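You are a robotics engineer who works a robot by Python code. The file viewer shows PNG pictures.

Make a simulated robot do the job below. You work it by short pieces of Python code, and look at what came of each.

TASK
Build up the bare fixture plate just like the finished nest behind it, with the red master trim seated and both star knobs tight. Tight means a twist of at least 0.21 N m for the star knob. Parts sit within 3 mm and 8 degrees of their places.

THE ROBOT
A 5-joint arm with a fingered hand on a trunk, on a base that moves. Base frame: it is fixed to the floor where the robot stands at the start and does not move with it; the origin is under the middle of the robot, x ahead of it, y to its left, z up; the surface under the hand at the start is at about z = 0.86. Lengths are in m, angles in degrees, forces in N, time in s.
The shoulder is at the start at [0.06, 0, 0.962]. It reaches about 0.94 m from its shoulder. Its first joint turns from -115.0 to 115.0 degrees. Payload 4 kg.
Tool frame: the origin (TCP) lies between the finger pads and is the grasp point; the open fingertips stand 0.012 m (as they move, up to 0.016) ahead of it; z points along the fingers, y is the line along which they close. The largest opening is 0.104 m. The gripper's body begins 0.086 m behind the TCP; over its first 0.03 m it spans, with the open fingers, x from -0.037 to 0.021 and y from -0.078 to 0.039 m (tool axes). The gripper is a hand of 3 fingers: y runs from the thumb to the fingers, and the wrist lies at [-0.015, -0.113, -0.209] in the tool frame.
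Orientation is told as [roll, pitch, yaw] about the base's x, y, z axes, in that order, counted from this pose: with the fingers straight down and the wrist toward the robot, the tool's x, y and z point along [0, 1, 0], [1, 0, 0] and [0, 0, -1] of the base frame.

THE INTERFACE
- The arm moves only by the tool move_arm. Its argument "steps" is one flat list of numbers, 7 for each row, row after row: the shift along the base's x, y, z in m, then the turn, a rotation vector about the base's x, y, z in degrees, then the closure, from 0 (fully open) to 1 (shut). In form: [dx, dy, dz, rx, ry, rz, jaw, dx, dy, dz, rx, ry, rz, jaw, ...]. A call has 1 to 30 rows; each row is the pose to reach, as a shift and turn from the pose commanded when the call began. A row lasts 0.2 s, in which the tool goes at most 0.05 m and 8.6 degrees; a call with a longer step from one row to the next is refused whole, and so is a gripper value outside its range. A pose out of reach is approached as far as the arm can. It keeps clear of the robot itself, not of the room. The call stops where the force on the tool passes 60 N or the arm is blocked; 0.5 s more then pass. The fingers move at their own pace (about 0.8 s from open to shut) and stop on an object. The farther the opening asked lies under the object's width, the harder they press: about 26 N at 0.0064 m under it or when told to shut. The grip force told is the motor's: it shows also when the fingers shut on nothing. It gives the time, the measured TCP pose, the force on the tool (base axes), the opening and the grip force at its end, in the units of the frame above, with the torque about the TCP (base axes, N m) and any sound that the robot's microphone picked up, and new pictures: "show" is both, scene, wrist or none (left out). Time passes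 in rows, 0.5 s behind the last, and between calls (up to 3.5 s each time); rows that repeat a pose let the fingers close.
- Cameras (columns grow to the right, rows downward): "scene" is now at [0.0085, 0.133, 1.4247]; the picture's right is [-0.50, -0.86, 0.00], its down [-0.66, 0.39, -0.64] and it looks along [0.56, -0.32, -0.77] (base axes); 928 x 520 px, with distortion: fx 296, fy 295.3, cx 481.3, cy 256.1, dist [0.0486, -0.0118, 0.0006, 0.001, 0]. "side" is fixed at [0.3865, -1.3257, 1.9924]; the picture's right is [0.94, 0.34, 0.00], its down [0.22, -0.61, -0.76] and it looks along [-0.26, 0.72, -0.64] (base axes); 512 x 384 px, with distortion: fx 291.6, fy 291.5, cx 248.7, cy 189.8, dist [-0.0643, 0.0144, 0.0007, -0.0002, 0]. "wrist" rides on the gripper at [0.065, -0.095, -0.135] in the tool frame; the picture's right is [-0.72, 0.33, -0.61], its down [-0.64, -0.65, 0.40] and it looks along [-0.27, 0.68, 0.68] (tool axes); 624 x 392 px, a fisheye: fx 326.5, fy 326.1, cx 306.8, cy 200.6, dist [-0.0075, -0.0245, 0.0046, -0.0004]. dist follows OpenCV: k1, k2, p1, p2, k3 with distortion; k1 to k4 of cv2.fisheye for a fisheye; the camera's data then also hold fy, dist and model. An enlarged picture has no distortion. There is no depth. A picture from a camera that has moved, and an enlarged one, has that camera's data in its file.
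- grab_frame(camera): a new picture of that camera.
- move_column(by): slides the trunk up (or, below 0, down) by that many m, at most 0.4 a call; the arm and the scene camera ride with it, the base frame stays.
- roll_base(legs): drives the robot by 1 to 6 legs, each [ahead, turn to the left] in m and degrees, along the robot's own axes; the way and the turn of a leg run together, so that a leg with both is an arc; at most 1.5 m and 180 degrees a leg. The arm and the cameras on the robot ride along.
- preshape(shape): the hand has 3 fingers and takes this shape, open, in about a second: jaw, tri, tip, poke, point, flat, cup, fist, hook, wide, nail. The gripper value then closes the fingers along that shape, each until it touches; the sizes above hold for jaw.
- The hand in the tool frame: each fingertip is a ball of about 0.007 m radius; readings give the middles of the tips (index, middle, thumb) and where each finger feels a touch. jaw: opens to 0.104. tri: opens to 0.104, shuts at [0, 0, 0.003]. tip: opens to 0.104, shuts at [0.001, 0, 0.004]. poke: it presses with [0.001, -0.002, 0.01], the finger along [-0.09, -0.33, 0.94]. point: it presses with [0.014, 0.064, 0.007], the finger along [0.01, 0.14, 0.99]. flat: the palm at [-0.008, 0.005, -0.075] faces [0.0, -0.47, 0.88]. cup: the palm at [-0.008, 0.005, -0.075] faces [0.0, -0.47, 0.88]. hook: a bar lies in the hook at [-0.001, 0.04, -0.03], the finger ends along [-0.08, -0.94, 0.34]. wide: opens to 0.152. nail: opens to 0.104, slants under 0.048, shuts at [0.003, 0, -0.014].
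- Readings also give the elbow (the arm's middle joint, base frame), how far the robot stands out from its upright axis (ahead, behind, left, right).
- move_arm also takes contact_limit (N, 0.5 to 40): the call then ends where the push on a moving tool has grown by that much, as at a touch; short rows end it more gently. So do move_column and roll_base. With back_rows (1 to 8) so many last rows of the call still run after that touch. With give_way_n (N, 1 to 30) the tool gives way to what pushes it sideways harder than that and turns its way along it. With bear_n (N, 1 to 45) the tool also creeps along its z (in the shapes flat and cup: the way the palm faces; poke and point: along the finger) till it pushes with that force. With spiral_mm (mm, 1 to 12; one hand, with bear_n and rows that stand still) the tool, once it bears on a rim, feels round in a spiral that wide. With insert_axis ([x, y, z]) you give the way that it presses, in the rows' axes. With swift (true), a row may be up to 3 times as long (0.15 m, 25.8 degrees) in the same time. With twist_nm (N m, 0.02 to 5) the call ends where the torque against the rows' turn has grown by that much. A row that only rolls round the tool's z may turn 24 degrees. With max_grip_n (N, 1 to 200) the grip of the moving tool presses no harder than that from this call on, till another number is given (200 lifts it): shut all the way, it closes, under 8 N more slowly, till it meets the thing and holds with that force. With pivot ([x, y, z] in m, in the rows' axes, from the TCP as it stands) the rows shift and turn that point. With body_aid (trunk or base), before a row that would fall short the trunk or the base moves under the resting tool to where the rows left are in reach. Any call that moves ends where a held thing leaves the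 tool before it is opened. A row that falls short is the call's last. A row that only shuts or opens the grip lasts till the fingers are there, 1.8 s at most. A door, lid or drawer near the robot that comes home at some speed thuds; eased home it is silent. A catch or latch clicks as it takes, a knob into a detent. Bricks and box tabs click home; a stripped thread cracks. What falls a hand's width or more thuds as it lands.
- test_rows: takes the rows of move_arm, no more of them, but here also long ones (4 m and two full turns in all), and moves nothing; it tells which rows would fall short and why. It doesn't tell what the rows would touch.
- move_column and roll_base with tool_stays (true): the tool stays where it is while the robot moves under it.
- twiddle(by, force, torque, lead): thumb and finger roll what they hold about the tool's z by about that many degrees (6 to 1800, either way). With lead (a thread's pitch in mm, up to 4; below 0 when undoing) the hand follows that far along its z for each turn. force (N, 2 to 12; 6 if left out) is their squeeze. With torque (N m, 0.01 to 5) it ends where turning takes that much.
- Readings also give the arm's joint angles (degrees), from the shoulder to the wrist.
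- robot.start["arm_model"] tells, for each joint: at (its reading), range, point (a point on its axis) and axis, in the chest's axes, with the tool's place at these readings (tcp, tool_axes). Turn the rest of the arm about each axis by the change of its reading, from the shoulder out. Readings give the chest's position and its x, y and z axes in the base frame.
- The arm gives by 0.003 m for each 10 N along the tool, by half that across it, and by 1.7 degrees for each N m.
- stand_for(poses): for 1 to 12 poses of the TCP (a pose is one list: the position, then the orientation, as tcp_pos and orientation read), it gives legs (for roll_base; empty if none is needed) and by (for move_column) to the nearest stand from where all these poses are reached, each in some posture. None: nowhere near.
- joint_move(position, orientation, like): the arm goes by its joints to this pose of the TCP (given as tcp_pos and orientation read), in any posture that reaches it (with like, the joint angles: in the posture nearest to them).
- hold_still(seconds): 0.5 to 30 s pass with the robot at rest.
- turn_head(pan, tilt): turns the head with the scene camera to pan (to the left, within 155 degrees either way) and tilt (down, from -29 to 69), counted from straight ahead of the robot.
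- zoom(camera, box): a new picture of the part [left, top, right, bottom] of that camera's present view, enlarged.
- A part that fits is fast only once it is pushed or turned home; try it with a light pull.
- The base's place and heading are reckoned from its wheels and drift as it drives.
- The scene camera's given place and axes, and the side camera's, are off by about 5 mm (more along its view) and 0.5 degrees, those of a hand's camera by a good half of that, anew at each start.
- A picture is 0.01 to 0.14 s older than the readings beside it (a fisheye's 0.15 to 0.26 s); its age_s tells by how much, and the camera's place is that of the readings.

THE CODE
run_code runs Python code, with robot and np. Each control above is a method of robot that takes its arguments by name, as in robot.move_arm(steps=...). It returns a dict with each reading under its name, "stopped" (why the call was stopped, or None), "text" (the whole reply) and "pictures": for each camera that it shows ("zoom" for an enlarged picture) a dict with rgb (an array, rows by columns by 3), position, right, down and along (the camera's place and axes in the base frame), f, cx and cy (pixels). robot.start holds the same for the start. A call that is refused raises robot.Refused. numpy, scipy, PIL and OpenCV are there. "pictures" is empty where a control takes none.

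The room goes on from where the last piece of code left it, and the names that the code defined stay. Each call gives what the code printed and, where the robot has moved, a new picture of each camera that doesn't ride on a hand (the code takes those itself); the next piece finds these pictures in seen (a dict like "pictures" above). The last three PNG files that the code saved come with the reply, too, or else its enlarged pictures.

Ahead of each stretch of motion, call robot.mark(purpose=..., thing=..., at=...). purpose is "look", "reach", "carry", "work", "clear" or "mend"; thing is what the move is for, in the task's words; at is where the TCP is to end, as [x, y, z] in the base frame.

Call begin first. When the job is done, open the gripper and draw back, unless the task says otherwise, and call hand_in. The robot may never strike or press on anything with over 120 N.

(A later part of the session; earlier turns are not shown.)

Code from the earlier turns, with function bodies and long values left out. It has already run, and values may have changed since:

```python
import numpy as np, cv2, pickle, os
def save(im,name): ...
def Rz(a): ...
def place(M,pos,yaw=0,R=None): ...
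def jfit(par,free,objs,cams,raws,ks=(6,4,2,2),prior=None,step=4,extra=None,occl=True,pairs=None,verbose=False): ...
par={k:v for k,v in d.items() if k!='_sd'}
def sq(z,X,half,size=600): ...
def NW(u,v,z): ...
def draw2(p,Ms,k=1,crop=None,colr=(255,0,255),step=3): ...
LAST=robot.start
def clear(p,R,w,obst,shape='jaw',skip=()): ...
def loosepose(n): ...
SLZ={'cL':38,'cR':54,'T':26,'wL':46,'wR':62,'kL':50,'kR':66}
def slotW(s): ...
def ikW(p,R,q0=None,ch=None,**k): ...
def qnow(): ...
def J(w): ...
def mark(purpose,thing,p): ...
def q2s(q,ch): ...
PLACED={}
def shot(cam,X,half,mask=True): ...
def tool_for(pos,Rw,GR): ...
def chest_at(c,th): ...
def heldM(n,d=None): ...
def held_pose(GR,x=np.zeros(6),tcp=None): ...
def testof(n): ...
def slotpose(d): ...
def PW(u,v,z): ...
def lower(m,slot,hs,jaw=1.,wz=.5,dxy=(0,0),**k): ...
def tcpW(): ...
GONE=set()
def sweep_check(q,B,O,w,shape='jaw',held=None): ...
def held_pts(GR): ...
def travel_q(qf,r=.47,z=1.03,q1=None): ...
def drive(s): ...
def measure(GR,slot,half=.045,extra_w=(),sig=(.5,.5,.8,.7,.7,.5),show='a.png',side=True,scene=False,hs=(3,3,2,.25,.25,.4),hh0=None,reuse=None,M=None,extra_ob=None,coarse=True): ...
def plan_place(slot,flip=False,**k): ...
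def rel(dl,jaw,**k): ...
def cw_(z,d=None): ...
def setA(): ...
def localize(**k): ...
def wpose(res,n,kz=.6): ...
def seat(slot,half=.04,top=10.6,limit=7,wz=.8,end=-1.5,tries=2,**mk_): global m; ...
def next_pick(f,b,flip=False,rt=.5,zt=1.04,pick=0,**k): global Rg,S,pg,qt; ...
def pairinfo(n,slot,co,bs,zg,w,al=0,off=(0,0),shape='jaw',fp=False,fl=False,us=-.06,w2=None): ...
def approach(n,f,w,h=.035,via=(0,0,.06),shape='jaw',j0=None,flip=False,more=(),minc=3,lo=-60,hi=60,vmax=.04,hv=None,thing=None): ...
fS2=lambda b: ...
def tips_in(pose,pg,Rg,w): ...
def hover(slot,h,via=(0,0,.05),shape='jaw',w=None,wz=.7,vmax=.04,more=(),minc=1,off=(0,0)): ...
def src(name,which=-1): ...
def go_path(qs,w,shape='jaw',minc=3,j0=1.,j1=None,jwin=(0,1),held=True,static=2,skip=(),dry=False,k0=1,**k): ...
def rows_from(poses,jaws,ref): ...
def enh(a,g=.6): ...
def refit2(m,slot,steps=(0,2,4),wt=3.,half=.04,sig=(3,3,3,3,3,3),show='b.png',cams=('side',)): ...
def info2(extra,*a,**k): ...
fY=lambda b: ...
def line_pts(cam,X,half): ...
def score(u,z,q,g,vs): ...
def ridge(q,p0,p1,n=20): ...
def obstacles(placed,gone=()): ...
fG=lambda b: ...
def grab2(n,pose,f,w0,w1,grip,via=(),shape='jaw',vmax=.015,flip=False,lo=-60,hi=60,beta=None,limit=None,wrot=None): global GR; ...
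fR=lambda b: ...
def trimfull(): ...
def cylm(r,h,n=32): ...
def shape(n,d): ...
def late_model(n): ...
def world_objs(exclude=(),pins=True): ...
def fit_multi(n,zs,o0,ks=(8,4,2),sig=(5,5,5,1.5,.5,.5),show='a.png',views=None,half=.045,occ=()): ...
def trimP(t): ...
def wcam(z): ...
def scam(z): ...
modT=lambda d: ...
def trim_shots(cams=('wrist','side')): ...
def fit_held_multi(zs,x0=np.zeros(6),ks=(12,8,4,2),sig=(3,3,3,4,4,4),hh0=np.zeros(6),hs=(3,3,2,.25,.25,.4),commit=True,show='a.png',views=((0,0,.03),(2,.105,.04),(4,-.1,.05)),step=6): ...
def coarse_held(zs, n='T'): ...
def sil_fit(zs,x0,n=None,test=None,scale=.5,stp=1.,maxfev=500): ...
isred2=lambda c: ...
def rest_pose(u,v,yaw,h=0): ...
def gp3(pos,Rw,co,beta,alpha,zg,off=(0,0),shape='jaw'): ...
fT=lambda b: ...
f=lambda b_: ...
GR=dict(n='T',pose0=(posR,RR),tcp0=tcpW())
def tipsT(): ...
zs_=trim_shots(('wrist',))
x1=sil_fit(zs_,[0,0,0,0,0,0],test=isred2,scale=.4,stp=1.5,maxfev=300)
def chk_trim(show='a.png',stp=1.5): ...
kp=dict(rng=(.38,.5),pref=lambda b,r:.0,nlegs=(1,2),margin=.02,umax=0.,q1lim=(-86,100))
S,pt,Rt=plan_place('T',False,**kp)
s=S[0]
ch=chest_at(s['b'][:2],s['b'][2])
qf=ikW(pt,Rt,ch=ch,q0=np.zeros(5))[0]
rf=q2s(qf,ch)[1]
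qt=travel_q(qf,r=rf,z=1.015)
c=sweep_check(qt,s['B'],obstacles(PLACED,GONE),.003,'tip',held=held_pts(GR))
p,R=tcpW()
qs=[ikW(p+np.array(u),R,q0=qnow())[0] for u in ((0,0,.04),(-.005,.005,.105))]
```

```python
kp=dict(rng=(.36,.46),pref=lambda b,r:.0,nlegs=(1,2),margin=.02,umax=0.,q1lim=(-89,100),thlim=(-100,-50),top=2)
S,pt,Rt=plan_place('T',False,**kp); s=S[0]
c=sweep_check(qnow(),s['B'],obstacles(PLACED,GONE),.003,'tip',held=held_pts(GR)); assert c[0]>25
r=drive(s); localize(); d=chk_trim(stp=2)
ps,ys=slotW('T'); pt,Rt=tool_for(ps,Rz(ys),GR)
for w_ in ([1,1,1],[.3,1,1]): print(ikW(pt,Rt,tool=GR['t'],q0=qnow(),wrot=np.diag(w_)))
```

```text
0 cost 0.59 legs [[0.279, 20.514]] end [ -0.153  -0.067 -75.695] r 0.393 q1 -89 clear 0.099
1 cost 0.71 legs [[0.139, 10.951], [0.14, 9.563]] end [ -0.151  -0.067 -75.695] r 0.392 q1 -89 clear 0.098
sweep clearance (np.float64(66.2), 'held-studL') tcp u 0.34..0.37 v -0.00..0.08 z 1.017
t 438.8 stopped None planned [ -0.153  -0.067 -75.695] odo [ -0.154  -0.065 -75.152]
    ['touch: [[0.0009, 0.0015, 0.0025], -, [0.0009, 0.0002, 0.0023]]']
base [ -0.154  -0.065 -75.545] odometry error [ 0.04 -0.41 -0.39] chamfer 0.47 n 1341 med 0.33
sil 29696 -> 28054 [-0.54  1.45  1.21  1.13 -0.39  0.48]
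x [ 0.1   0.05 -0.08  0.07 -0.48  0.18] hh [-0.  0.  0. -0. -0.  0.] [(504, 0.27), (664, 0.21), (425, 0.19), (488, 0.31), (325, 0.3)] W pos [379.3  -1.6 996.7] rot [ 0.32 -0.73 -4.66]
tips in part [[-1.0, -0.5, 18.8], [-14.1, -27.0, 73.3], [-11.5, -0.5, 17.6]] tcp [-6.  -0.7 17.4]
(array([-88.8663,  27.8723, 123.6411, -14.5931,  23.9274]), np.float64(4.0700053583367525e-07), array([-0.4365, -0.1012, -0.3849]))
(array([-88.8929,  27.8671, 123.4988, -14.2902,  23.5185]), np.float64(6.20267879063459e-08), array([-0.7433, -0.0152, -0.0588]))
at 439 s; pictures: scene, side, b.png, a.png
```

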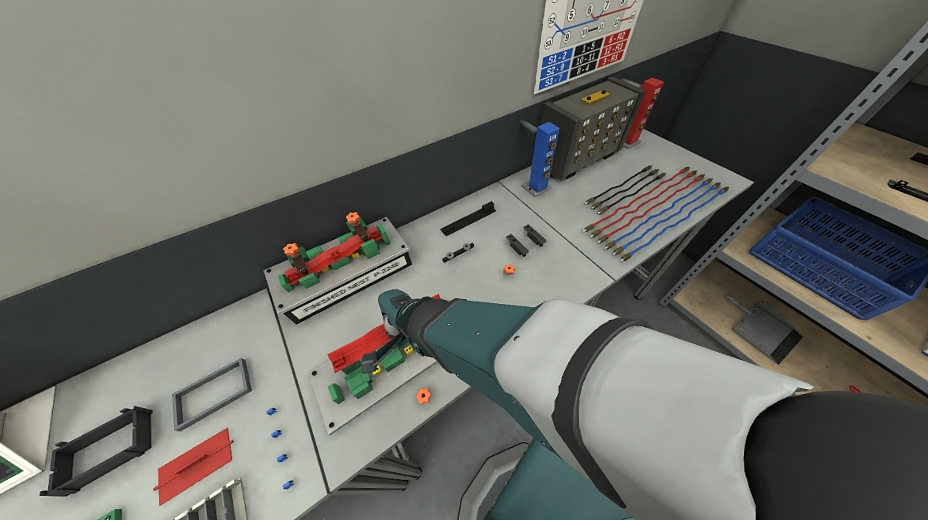

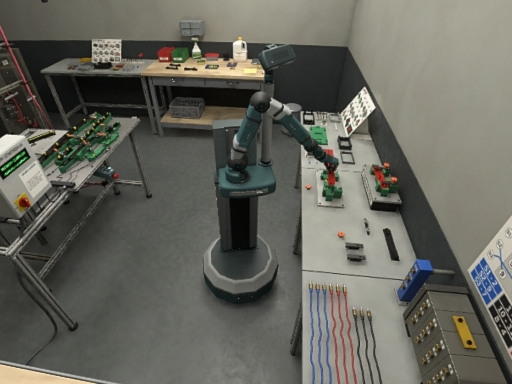

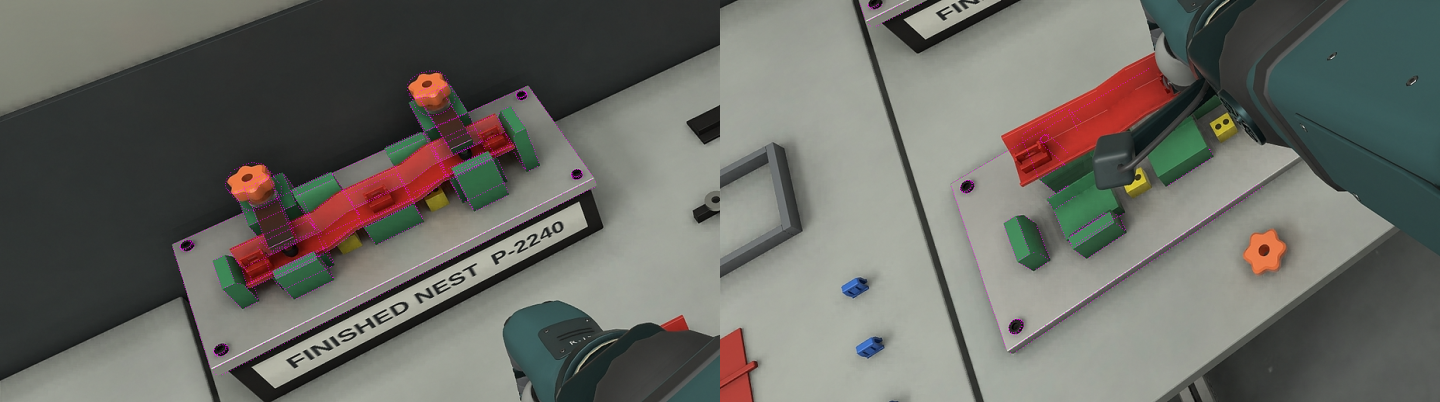

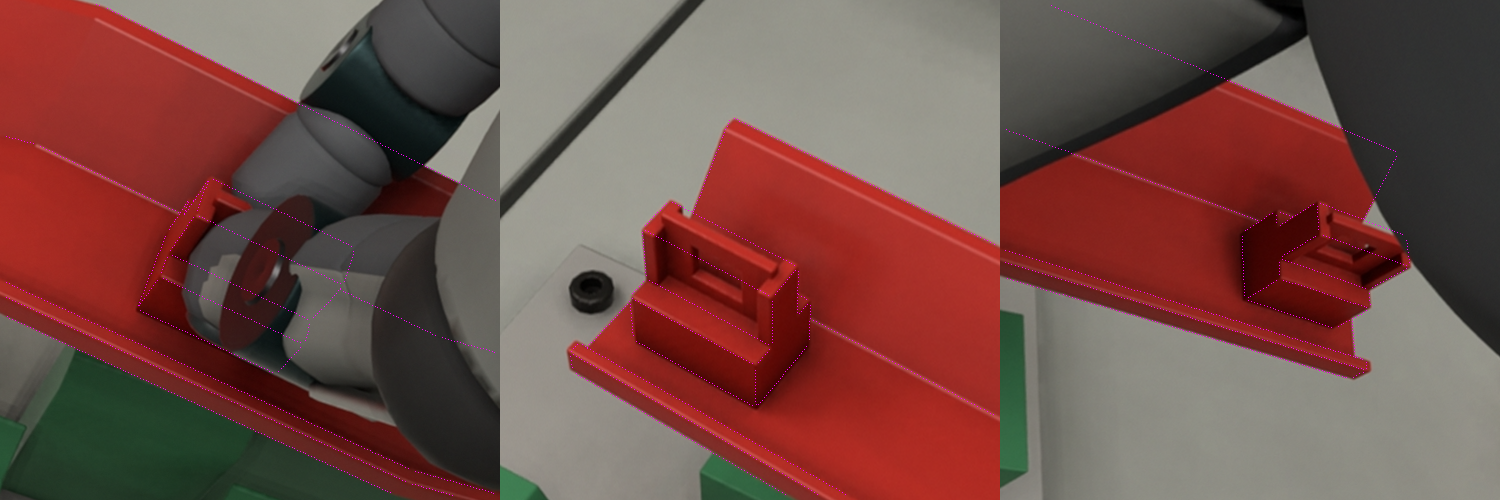

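```python
_slotW=slotW
def slotW(s):
    if s=='T': return PW(-14.5,0,SLZ['T']),par['plate'][2]
    return _slotW(s)
print(SLZ)
ps,ys=slotW('T'); pt,Rt=tool_for(ps,Rz(ys),GR); kk=dict(tool=GR['t'],wrot=np.diag([.4,1,1]),q0=qnow())
qa=ikW(pt+[-.002,0,.065],Rt,**kk)[0]; qh=ikW(pt+[-.0015,-.001,.026],Rt,**kk)[0]
r=go_path([qa,qh],.003,shape='tip',minc=2,vmax=.02,wmax=2.5)
d=chk_trim(show='b.png',stp=1)
a,b=held_pose(GR)
m=measure(GR,'T',half=.04,sig=(.3,.3,.3,.2,.2,.1),extra_w=[a+b@[0,.105,0],a+b@[0,.06,0],a+b@[0,-.1,.012]])
```

```text
{'cL': 38, 'cR': 54, 'T': 26, 'wL': 46, 'wR': 62, 'kL': 50, 'kR': 66}
rows 6 min clearance (np.float64(10.7), 'held-G3', 5)  q end [-88.8  23.8 124.  -10.7  23.5]
t 440.9 W [376.3  21.4 944.3] ori [15.9 -3.3 -5.7] F(W) [-0.2 -0.2 -1. ] M [0.02, 0.01, 0.0] w 0.0078 g 11.8 q [-88.8  23.7 124.  -10.8  23.7] chest z 1.1195 stopped None
    mean force: [0.13, 0.49, -0.37] | fingertips: [[0.0014, 0.005, 0.0021], [-0.0093, -0.0027, -0.0585], [0.0004, -0.0055, 0.0024]] | touch: [[0.0013, 0.0015, 0.0016], -, [0.0004, -0.0002, 0.0019]]
sil 28942 -> 27819 [-0.37  0.75  1.07  0.41  0.47  0.1 ]
x [-0.05 -0.07 -0.08 -0.16  0.47 -0.11] hh [-0.  0.  0. -0.  0.  0.] [(503, 0.32), (656, 0.21), (428, 0.29), (501, 0.29), (319, 0.27)] W pos [382.6  23.2 924.2] rot [-0.19 -0.23 -0.87]
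tips in part [[-1.0, -0.5, 18.7], [-13.9, -26.5, 73.5], [-11.5, -0.5, 17.6]] tcp [-5.9 -0.7 17.3]
x [ 0.03 -0.04 -0.03 -0.13 -0.04 -0.03] hh [0.99 2.32 1.28 0.14 0.18 0.31] side [ 0.05 -0.23] {'wrist': (4468, 0.62), 'wrist*': (3656, 0.26), 'side': (766, 0.29), 'side*': (195, 0.62)}
OFFSET from seat mm [ 2.16 -0.93 26.48] rot [-0.1  -0.18  0.15]
at 441 s; pictures: scene, side, b.png, a.png
```

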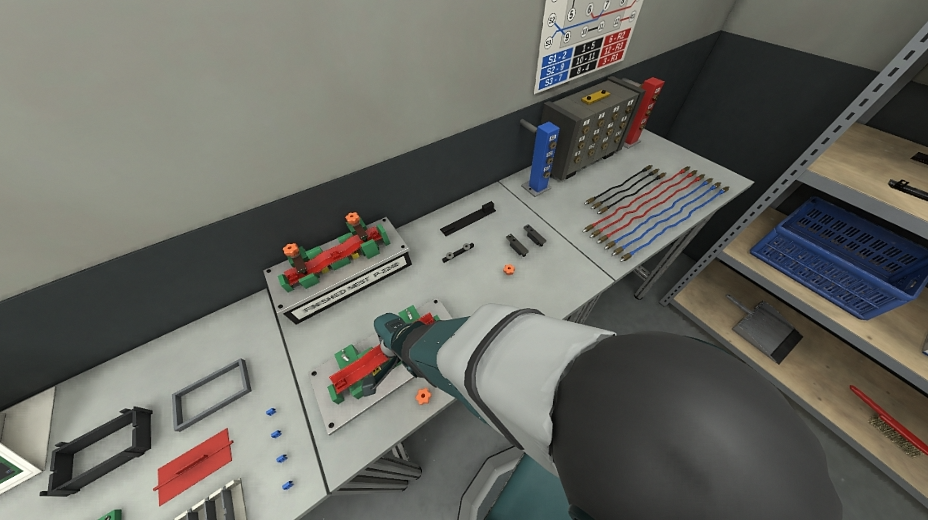

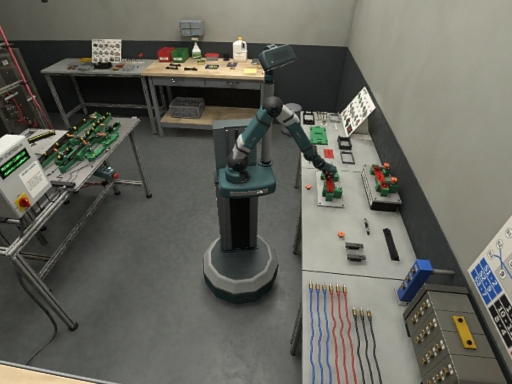

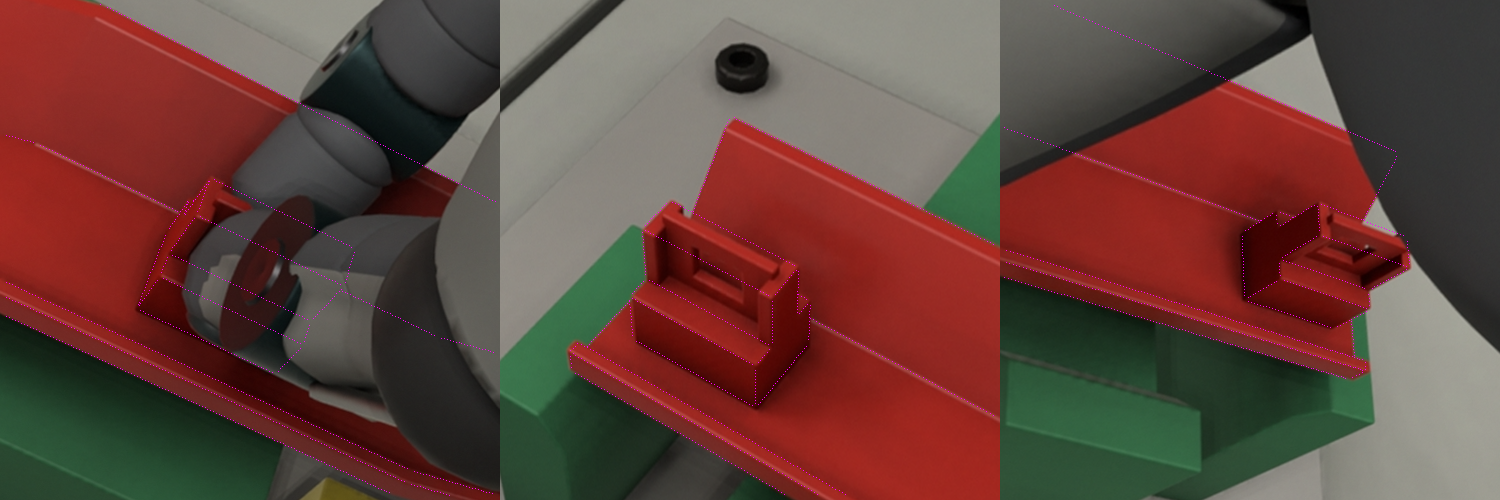

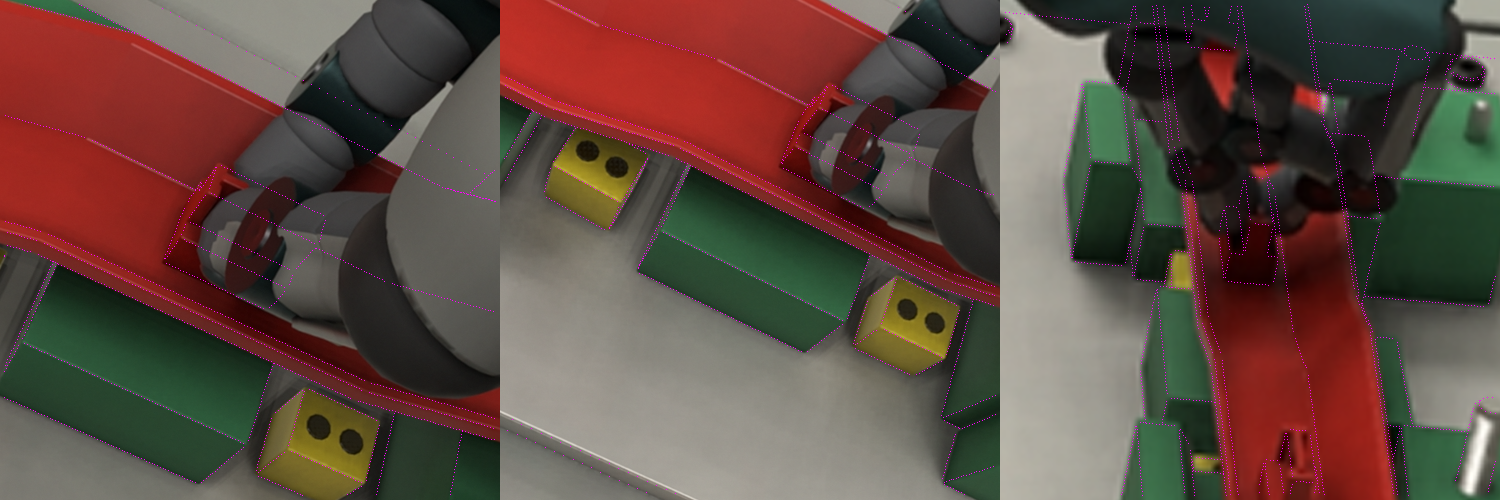

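```python
r=lower(m,'T',[24,21,18,15,12,9,6,3,1,0,-1,-1.8],wz=1.,contact_limit=3)
d=chk_trim(show='b.png',stp=1); a,b=held_pose(GR)
m=measure(GR,'T',half=.04,sig=(.3,.3,.3,.2,.2,.1),extra_w=[a+b@[0,.105,0],a+b@[0,.06,0],a+b@[0,-.1,.012]],hh0=m['d']['hh'])
```

```text
residual rot [-0.04 -0.01 -0.04] q [-88.7  28.  123.9 -14.7  23.8]
t 443.9 W [372.3  24.  918.2] ori [16.1 -3.3 -5.6] F(W) [-0.9 -0.   2.4] M [0.02, -0.02, -0.02] w 0.0078 g 12.1 q [-89.1  27.3 124.5 -14.8  23.9] chest z 1.1195 stopped stopped in row 12: the force on the tool changed by as much as was asked; the commanded pose now lies on the row's line, as far along as the tool got
    fingertips: [[0.0014, 0.005, 0.0021], [-0.0093, -0.0027, -0.0585], [0.0004, -0.0055, 0.0024]] | touch: [[0.001, 0.0021, 0.0021], -, [0.0013, -0.0004, 0.0021]] | stopped in row 12: the force on the tool changed by as much as was asked; the commanded pose now lies on the row's line, as far along as the tool got
by readings: offset [-1.8   1.7   0.44] rot [ 0.13 -0.22  0.32]
sil 34006 -> 32512 [ 0.34  0.26  0.2  -0.51  0.11  0.39]
x [ 0.27 -0.24 -0.53 -0.09  0.08  0.59] hh [ 0. -0.  0. -0. -0. -0.] [(506, 0.31), (592, 0.29), (355, 0.33), (368, 0.46), (217, 0.41)] W pos [378.4  26.  898.8] rot [ 0.12 -0.33 -1.3 ]
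tips in part [[-0.7, -0.6, 18.1], [-13.2, -26.7, 72.9], [-11.2, -0.7, 17.0]] tcp [-5.6 -0.8 16.7]
x [-0.04 -0.04 -0.01 -0.13  0.02 -0.06] hh [ 2.01  0.99  1.16 -0.    0.32  0.19] side [ 0.07 -0.15] {'wrist': (3694, 0.61), 'wrist*': (2886, 0.32), 'side': (735, 0.34), 'side*': (142, 0.64)}
OFFSET from seat mm [-1.09  0.39  0.87] rot [ 0.13 -0.16 -0.37]
at 444 s; pictures: scene, side, b.png, a.png
```

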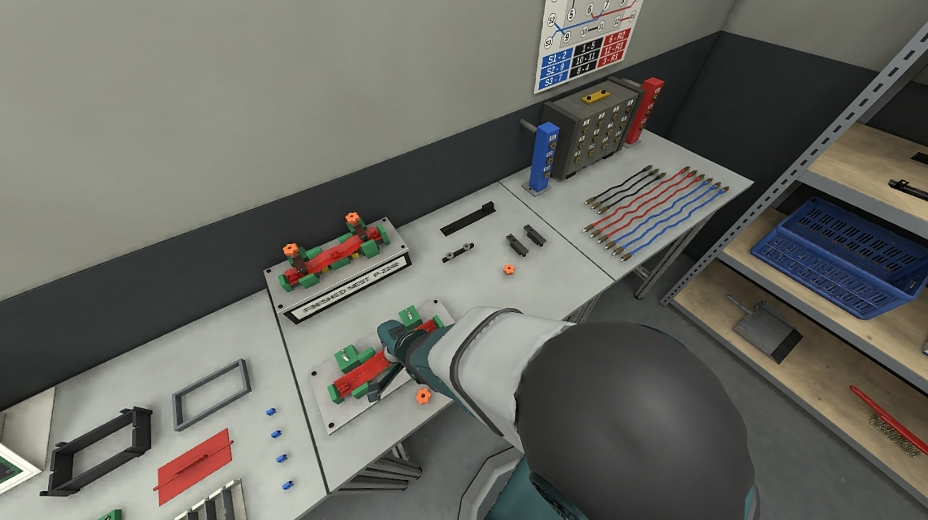

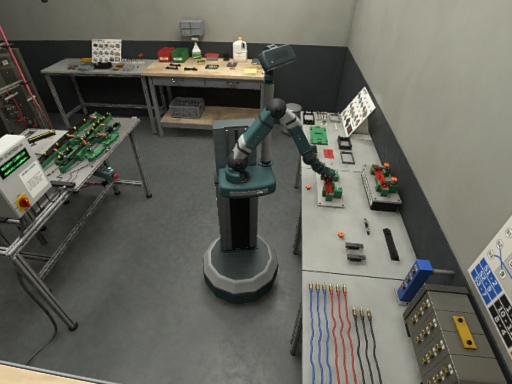

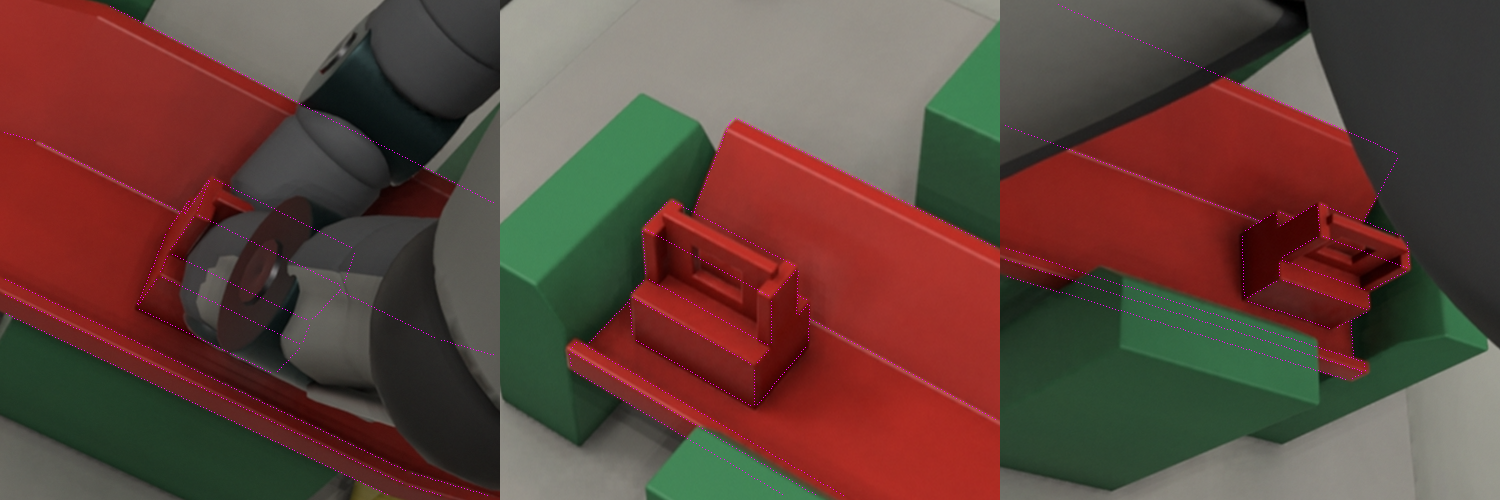

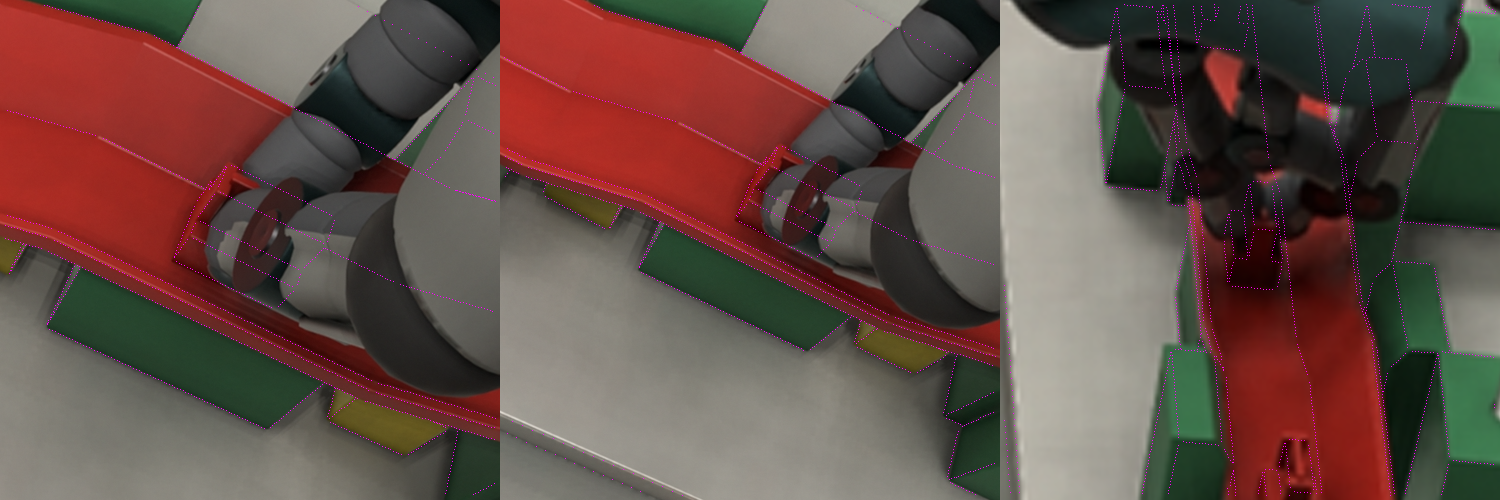

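```python
def fit_in_nest(n,slot,cams=('side','scene'),half=.09,dys=(0,),sig=(1.5,1.5,1,1),ks=(6,4,2,2)):
    u,v,y=slotpose(par)[slot if slot[0] not in 'wk' else 'c'+slot[1]]; z=SLZ.get(slot,0)
    if slot=='T': u=-14.5
    zs=[z_ for z_ in (shot(c,NW(u,v+dy,z+5),half) for c in cams for dy in dys) if z_ is not None]
    ob={k:((lambda mm:lambda d:mm)(v_[0](par)),v_[1]) for k,v_ in world_objs().items() if k[0]=='n' and k not in('nT','n'+slot)}
    mod=lambda d:place(heldM(n),NW(u+d['a'][0],v+d['a'][1],z+d['a'][3]),par['nest'][2]+y+d['a'][2]); ob['x']=(mod,testof(n))
    d={**par,'a':np.zeros(4),'sside':np.zeros(2),'sscene':np.zeros(2)}
    d,info=jfit(d,['a','sside','sscene'],ob,[scam(z_) for z_ in zs],zs,ks=ks,prior=lambda d:np.r_[d['a']/np.array(sig),d['sside']*.5,d['sscene']*.3])
    print('nest',slot,'du,dv,dyaw,dz',d['a'].round(2),d['_sd']['a'].round(2),d['sside'].round(2),d['sscene'].round(2),[v_ for k,v_ in info.items() if k[1]=='x'])
    save(np.hstack([draw2(sq(scam(z_)(d),NW(u,v+dy,z+5),half*.7,450),[o[0](d) for o in ob.values()]) for z_,dy in zip(zs,list(dys)*2)]),'a.png'); return d
print([k for k in world_objs() if k[0]=='n'])
d=fit_in_nest('T','T',dys=(70,-70))
```

```text
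['nest', 'neL', 'nfL', 'neR', 'nfR', 'nbL', 'nbR', 'nsL', 'nsM', 'nsR', 'nrL', 'nrR', 'nT', 'nscr11', 'nscr1-1', 'nscr-11', 'nscr-1-1', 'ncL', 'nkL', 'ncR', 'nkR']
nest T du,dv,dyaw,dz [ 0.74 -0.15 -0.04  1.41] [0.07 0.02 0.01 0.07] [-0.54 -1.13] [-0.17 -0.14] [(157, 0.38), (175, 0.46), (732, 0.4), (770, 0.44)]
at 444 s; pictures: a.png
```

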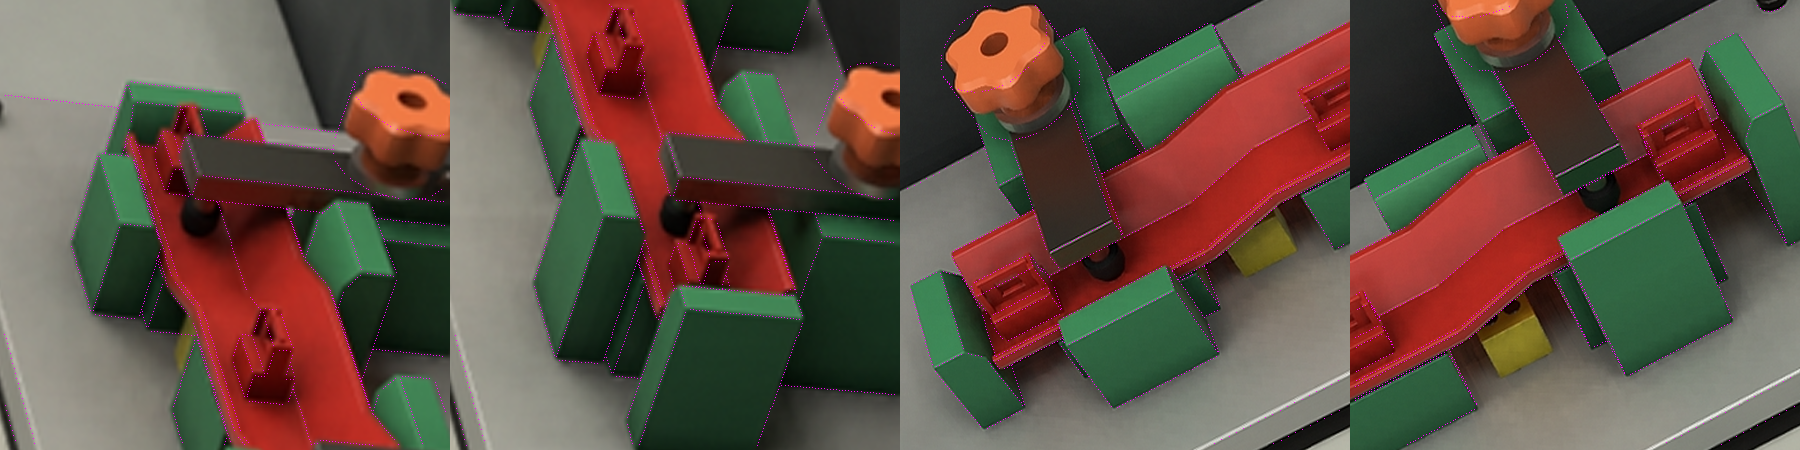

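```python
mark('work','red master trim',tcpW()[0]+[.0015,0,-.001])
r=rel([(.8,-.2,0),(1.6,-.3,-.2),(1.7,-.3,-.8),(1.7,-.3,-1.2),(1.7,-.3,-1.2)],1.,contact_limit=5)
a,b=held_pose(GR)
m=measure(GR,'T',half=.04,sig=(.5,.5,.5,.4,.4,.3),extra_w=[a+b@[0,.105,0],a+b@[0,.06,0],a+b@[0,-.1,.012]],hh0=m['d']['hh'])
PLACED['T']='T'
print(loosepose('C1'),loosepose('C2'),slotW('cR'),slotW('cL'))
for sl in ('cR','cL'): pairinfo('C1',sl,0,(-10,0,10),.0048,.096,al=1,off=(-.0158,0),shape='tip',w2=.0835,us=-.08)
```

```text
t 445.1 W [375.5  21.7 918.9] ori [16.  -3.3 -5.7] F(W) [-0.2  1.1 -0.8] M [-0.01, 0.0, 0.0] w 0.0078 g 12.0 q [-88.9  27.4 124.1 -14.5  23.8] chest z 1.1195 stopped None
    fingertips: [[0.0014, 0.005, 0.0021], [-0.0093, -0.0027, -0.0585], [0.0004, -0.0055, 0.0024]] | touch: [[0.0005, 0.0017, 0.0025], -, [0.001, 0.0, 0.0018]]
x [ 0.02 -0.03  0.11 -0.08  0.06  0.12] hh [0.82 2.59 0.43 0.1  0.22 0.31] side [ 0.06 -0.15] {'wrist': (4206, 0.67), 'wrist*': (3092, 0.29), 'side': (745, 0.29), 'side*': (146, 0.54)}
OFFSET from seat mm [ 0.89 -0.22  0.77] rot [ 0.14 -0.28 -0.54]
(array([ 0.4904, -0.4299,  0.883 ]), np.float64(-0.68)) (array([ 0.4895, -0.4999,  0.883 ]), np.float64(-0.68)) (array([ 0.426, -0.054,  0.927]), np.float64(-0.722507770507835)) (array([0.428, 0.106, 0.911]), np.float64(-0.722507770507835))
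C1 cR b -10 | az 11.9 v -0.57 r 0.446 table:19.3 stands:19.7 C2:33.8 | az 11.8 v -0.18 r 0.380 G1:0 R1:0.2 studR:11.3
C1 cR b 0 | az -0.7 v -0.44 r 0.437 table:19.4 stands:19.7 C2:39.7 | az -0.7 v -0.06 r 0.373 G1:0.1 R1:0.1 studR:8.6
C1 cR b 10 | az -13.2 v -0.30 r 0.450 table:19.5 stands:19.6 C2:45.6 | az -13.3 v 0.06 r 0.383 R1:0.1 G1:0.2 studR:6.7
C1 cL b -10 | az 11.9 v -0.57 r 0.446 table:19.3 stands:19.7 C2:33.8 | az 11.8 v -0.02 r 0.382 R2:0.2 G4:3.8 G6:6.8
C1 cL b 0 | az -0.7 v -0.44 r 0.437 table:19.4 stands:19.7 C2:39.7 | az -0.7 v 0.10 r 0.375 R2:0.1 G4:3.9 studL:8.6
C1 cL b 10 | az -13.2 v -0.30 r 0.450 table:19.5 stands:19.6 C2:45.6 | az -13.3 v 0.22 r 0.386 R2:0.1 G4:4 studL:6.8
at 445 s; pictures: scene, side, a.png
```

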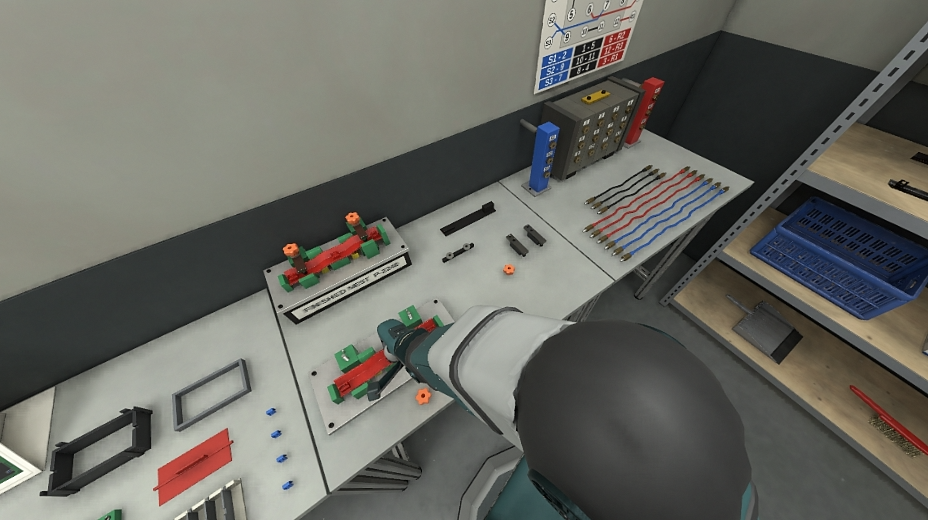

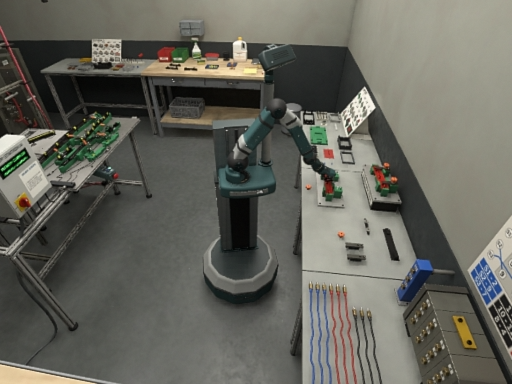

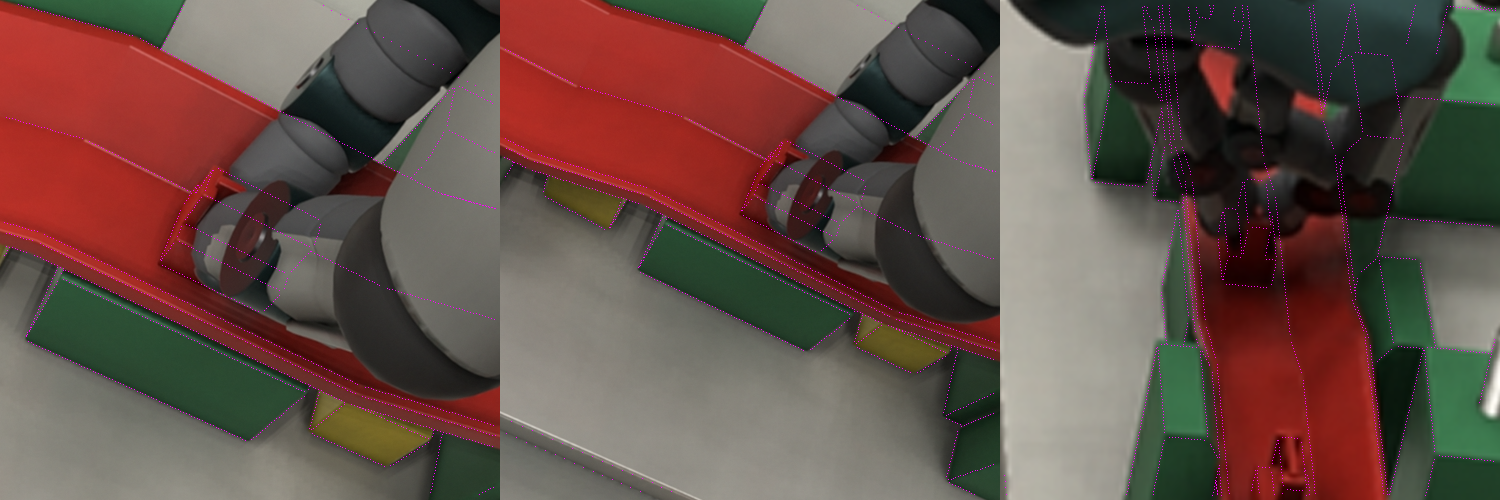

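```python
for n in ['next_pick','release','drive','approach','grab','grab2','carry','hover','measure','lower','fit_loose','fit_placed']:
    src(n)
    print('-----')
```

```text
-----
-----
-----
-----
-----
-----
-----
-----
-----
-----
-----
-----
at 445 s; pictures: none, as the robot has not moved
```

```python
for n in ['next_pick','release','drive','approach','grab','grab2','carry']:
    print(src(n))
    print('-----')
```

```text
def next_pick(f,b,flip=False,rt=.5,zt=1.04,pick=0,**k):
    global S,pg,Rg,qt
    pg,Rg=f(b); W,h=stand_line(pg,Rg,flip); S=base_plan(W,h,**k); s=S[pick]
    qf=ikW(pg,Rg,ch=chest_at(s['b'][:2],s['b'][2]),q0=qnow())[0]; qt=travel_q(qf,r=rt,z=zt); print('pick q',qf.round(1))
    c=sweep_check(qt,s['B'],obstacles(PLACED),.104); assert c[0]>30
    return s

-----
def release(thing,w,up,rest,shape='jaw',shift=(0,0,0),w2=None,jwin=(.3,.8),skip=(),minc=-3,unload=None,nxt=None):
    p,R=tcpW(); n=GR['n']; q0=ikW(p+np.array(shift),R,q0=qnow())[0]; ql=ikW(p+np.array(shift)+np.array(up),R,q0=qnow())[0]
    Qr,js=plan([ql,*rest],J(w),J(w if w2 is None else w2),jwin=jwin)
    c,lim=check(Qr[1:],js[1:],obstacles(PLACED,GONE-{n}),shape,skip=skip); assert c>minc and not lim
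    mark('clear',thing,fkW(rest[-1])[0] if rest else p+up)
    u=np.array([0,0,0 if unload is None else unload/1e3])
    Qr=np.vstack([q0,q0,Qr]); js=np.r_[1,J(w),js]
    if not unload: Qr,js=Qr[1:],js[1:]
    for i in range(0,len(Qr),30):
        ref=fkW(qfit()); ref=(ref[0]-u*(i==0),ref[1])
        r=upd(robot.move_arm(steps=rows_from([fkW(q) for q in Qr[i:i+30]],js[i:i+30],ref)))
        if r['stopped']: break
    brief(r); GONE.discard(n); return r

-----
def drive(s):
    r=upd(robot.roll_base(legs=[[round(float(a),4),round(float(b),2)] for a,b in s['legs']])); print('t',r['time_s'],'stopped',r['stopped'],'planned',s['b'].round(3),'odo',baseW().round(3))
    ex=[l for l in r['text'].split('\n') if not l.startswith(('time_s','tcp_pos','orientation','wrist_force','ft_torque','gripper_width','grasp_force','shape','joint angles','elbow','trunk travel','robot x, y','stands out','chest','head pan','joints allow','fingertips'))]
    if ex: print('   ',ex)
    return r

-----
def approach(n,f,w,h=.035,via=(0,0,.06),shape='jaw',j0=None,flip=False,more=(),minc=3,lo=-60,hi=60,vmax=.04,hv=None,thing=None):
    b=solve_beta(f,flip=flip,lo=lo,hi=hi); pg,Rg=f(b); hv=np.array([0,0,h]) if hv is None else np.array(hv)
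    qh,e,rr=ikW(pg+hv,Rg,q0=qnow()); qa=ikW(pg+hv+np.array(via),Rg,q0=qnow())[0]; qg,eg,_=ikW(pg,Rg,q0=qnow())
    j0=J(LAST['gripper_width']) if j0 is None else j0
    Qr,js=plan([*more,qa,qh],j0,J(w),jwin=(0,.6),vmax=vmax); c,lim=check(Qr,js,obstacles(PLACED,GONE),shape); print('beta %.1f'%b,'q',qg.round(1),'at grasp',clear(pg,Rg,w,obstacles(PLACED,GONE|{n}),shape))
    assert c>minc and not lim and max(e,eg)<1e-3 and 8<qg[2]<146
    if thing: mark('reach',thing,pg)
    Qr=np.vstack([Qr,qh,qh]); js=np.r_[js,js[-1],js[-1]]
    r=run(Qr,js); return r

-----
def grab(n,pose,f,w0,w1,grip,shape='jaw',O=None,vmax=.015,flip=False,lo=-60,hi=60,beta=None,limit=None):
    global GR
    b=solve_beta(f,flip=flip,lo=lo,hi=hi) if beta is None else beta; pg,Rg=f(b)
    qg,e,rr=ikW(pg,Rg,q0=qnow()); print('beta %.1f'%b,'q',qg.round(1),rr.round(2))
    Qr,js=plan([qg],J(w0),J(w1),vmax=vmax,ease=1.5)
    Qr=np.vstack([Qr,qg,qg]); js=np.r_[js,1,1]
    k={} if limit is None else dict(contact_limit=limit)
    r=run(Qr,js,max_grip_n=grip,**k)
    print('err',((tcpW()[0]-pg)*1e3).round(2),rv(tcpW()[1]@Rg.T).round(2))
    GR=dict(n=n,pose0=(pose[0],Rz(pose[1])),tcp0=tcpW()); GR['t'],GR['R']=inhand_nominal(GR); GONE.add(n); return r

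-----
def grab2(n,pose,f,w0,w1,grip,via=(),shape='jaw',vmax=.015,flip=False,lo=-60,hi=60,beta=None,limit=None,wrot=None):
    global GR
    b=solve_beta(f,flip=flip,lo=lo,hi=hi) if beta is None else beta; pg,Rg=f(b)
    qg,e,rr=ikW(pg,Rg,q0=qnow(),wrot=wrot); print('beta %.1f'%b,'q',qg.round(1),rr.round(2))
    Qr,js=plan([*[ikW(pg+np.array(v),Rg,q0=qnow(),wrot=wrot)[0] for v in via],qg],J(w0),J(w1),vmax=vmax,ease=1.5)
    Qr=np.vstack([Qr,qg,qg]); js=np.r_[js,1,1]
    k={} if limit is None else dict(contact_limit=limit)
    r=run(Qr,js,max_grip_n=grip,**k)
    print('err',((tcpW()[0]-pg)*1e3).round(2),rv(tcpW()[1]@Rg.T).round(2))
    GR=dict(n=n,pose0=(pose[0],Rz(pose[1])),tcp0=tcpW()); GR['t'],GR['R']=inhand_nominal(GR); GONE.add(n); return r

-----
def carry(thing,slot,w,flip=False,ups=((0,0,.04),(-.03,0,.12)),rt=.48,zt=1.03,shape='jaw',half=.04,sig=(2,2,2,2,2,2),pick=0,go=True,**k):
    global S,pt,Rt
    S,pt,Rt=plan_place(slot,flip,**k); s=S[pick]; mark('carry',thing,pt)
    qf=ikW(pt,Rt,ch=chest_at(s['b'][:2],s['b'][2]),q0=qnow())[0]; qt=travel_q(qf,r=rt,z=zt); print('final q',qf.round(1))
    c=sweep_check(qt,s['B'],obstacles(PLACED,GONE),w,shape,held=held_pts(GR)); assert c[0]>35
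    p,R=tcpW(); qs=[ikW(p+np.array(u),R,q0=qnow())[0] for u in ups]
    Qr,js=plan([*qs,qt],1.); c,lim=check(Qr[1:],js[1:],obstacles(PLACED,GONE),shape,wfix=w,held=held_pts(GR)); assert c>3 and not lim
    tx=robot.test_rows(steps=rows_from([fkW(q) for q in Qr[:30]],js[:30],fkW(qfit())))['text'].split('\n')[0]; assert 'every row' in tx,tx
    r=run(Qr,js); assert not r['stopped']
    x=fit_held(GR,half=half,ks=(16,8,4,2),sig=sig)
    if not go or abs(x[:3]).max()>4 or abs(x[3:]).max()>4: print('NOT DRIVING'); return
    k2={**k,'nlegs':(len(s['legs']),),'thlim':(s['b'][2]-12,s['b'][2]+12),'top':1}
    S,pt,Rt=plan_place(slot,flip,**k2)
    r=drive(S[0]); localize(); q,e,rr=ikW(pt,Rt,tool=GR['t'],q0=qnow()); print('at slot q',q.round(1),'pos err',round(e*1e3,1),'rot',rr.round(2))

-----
at 445 s; pictures: none, as the robot has not moved
```

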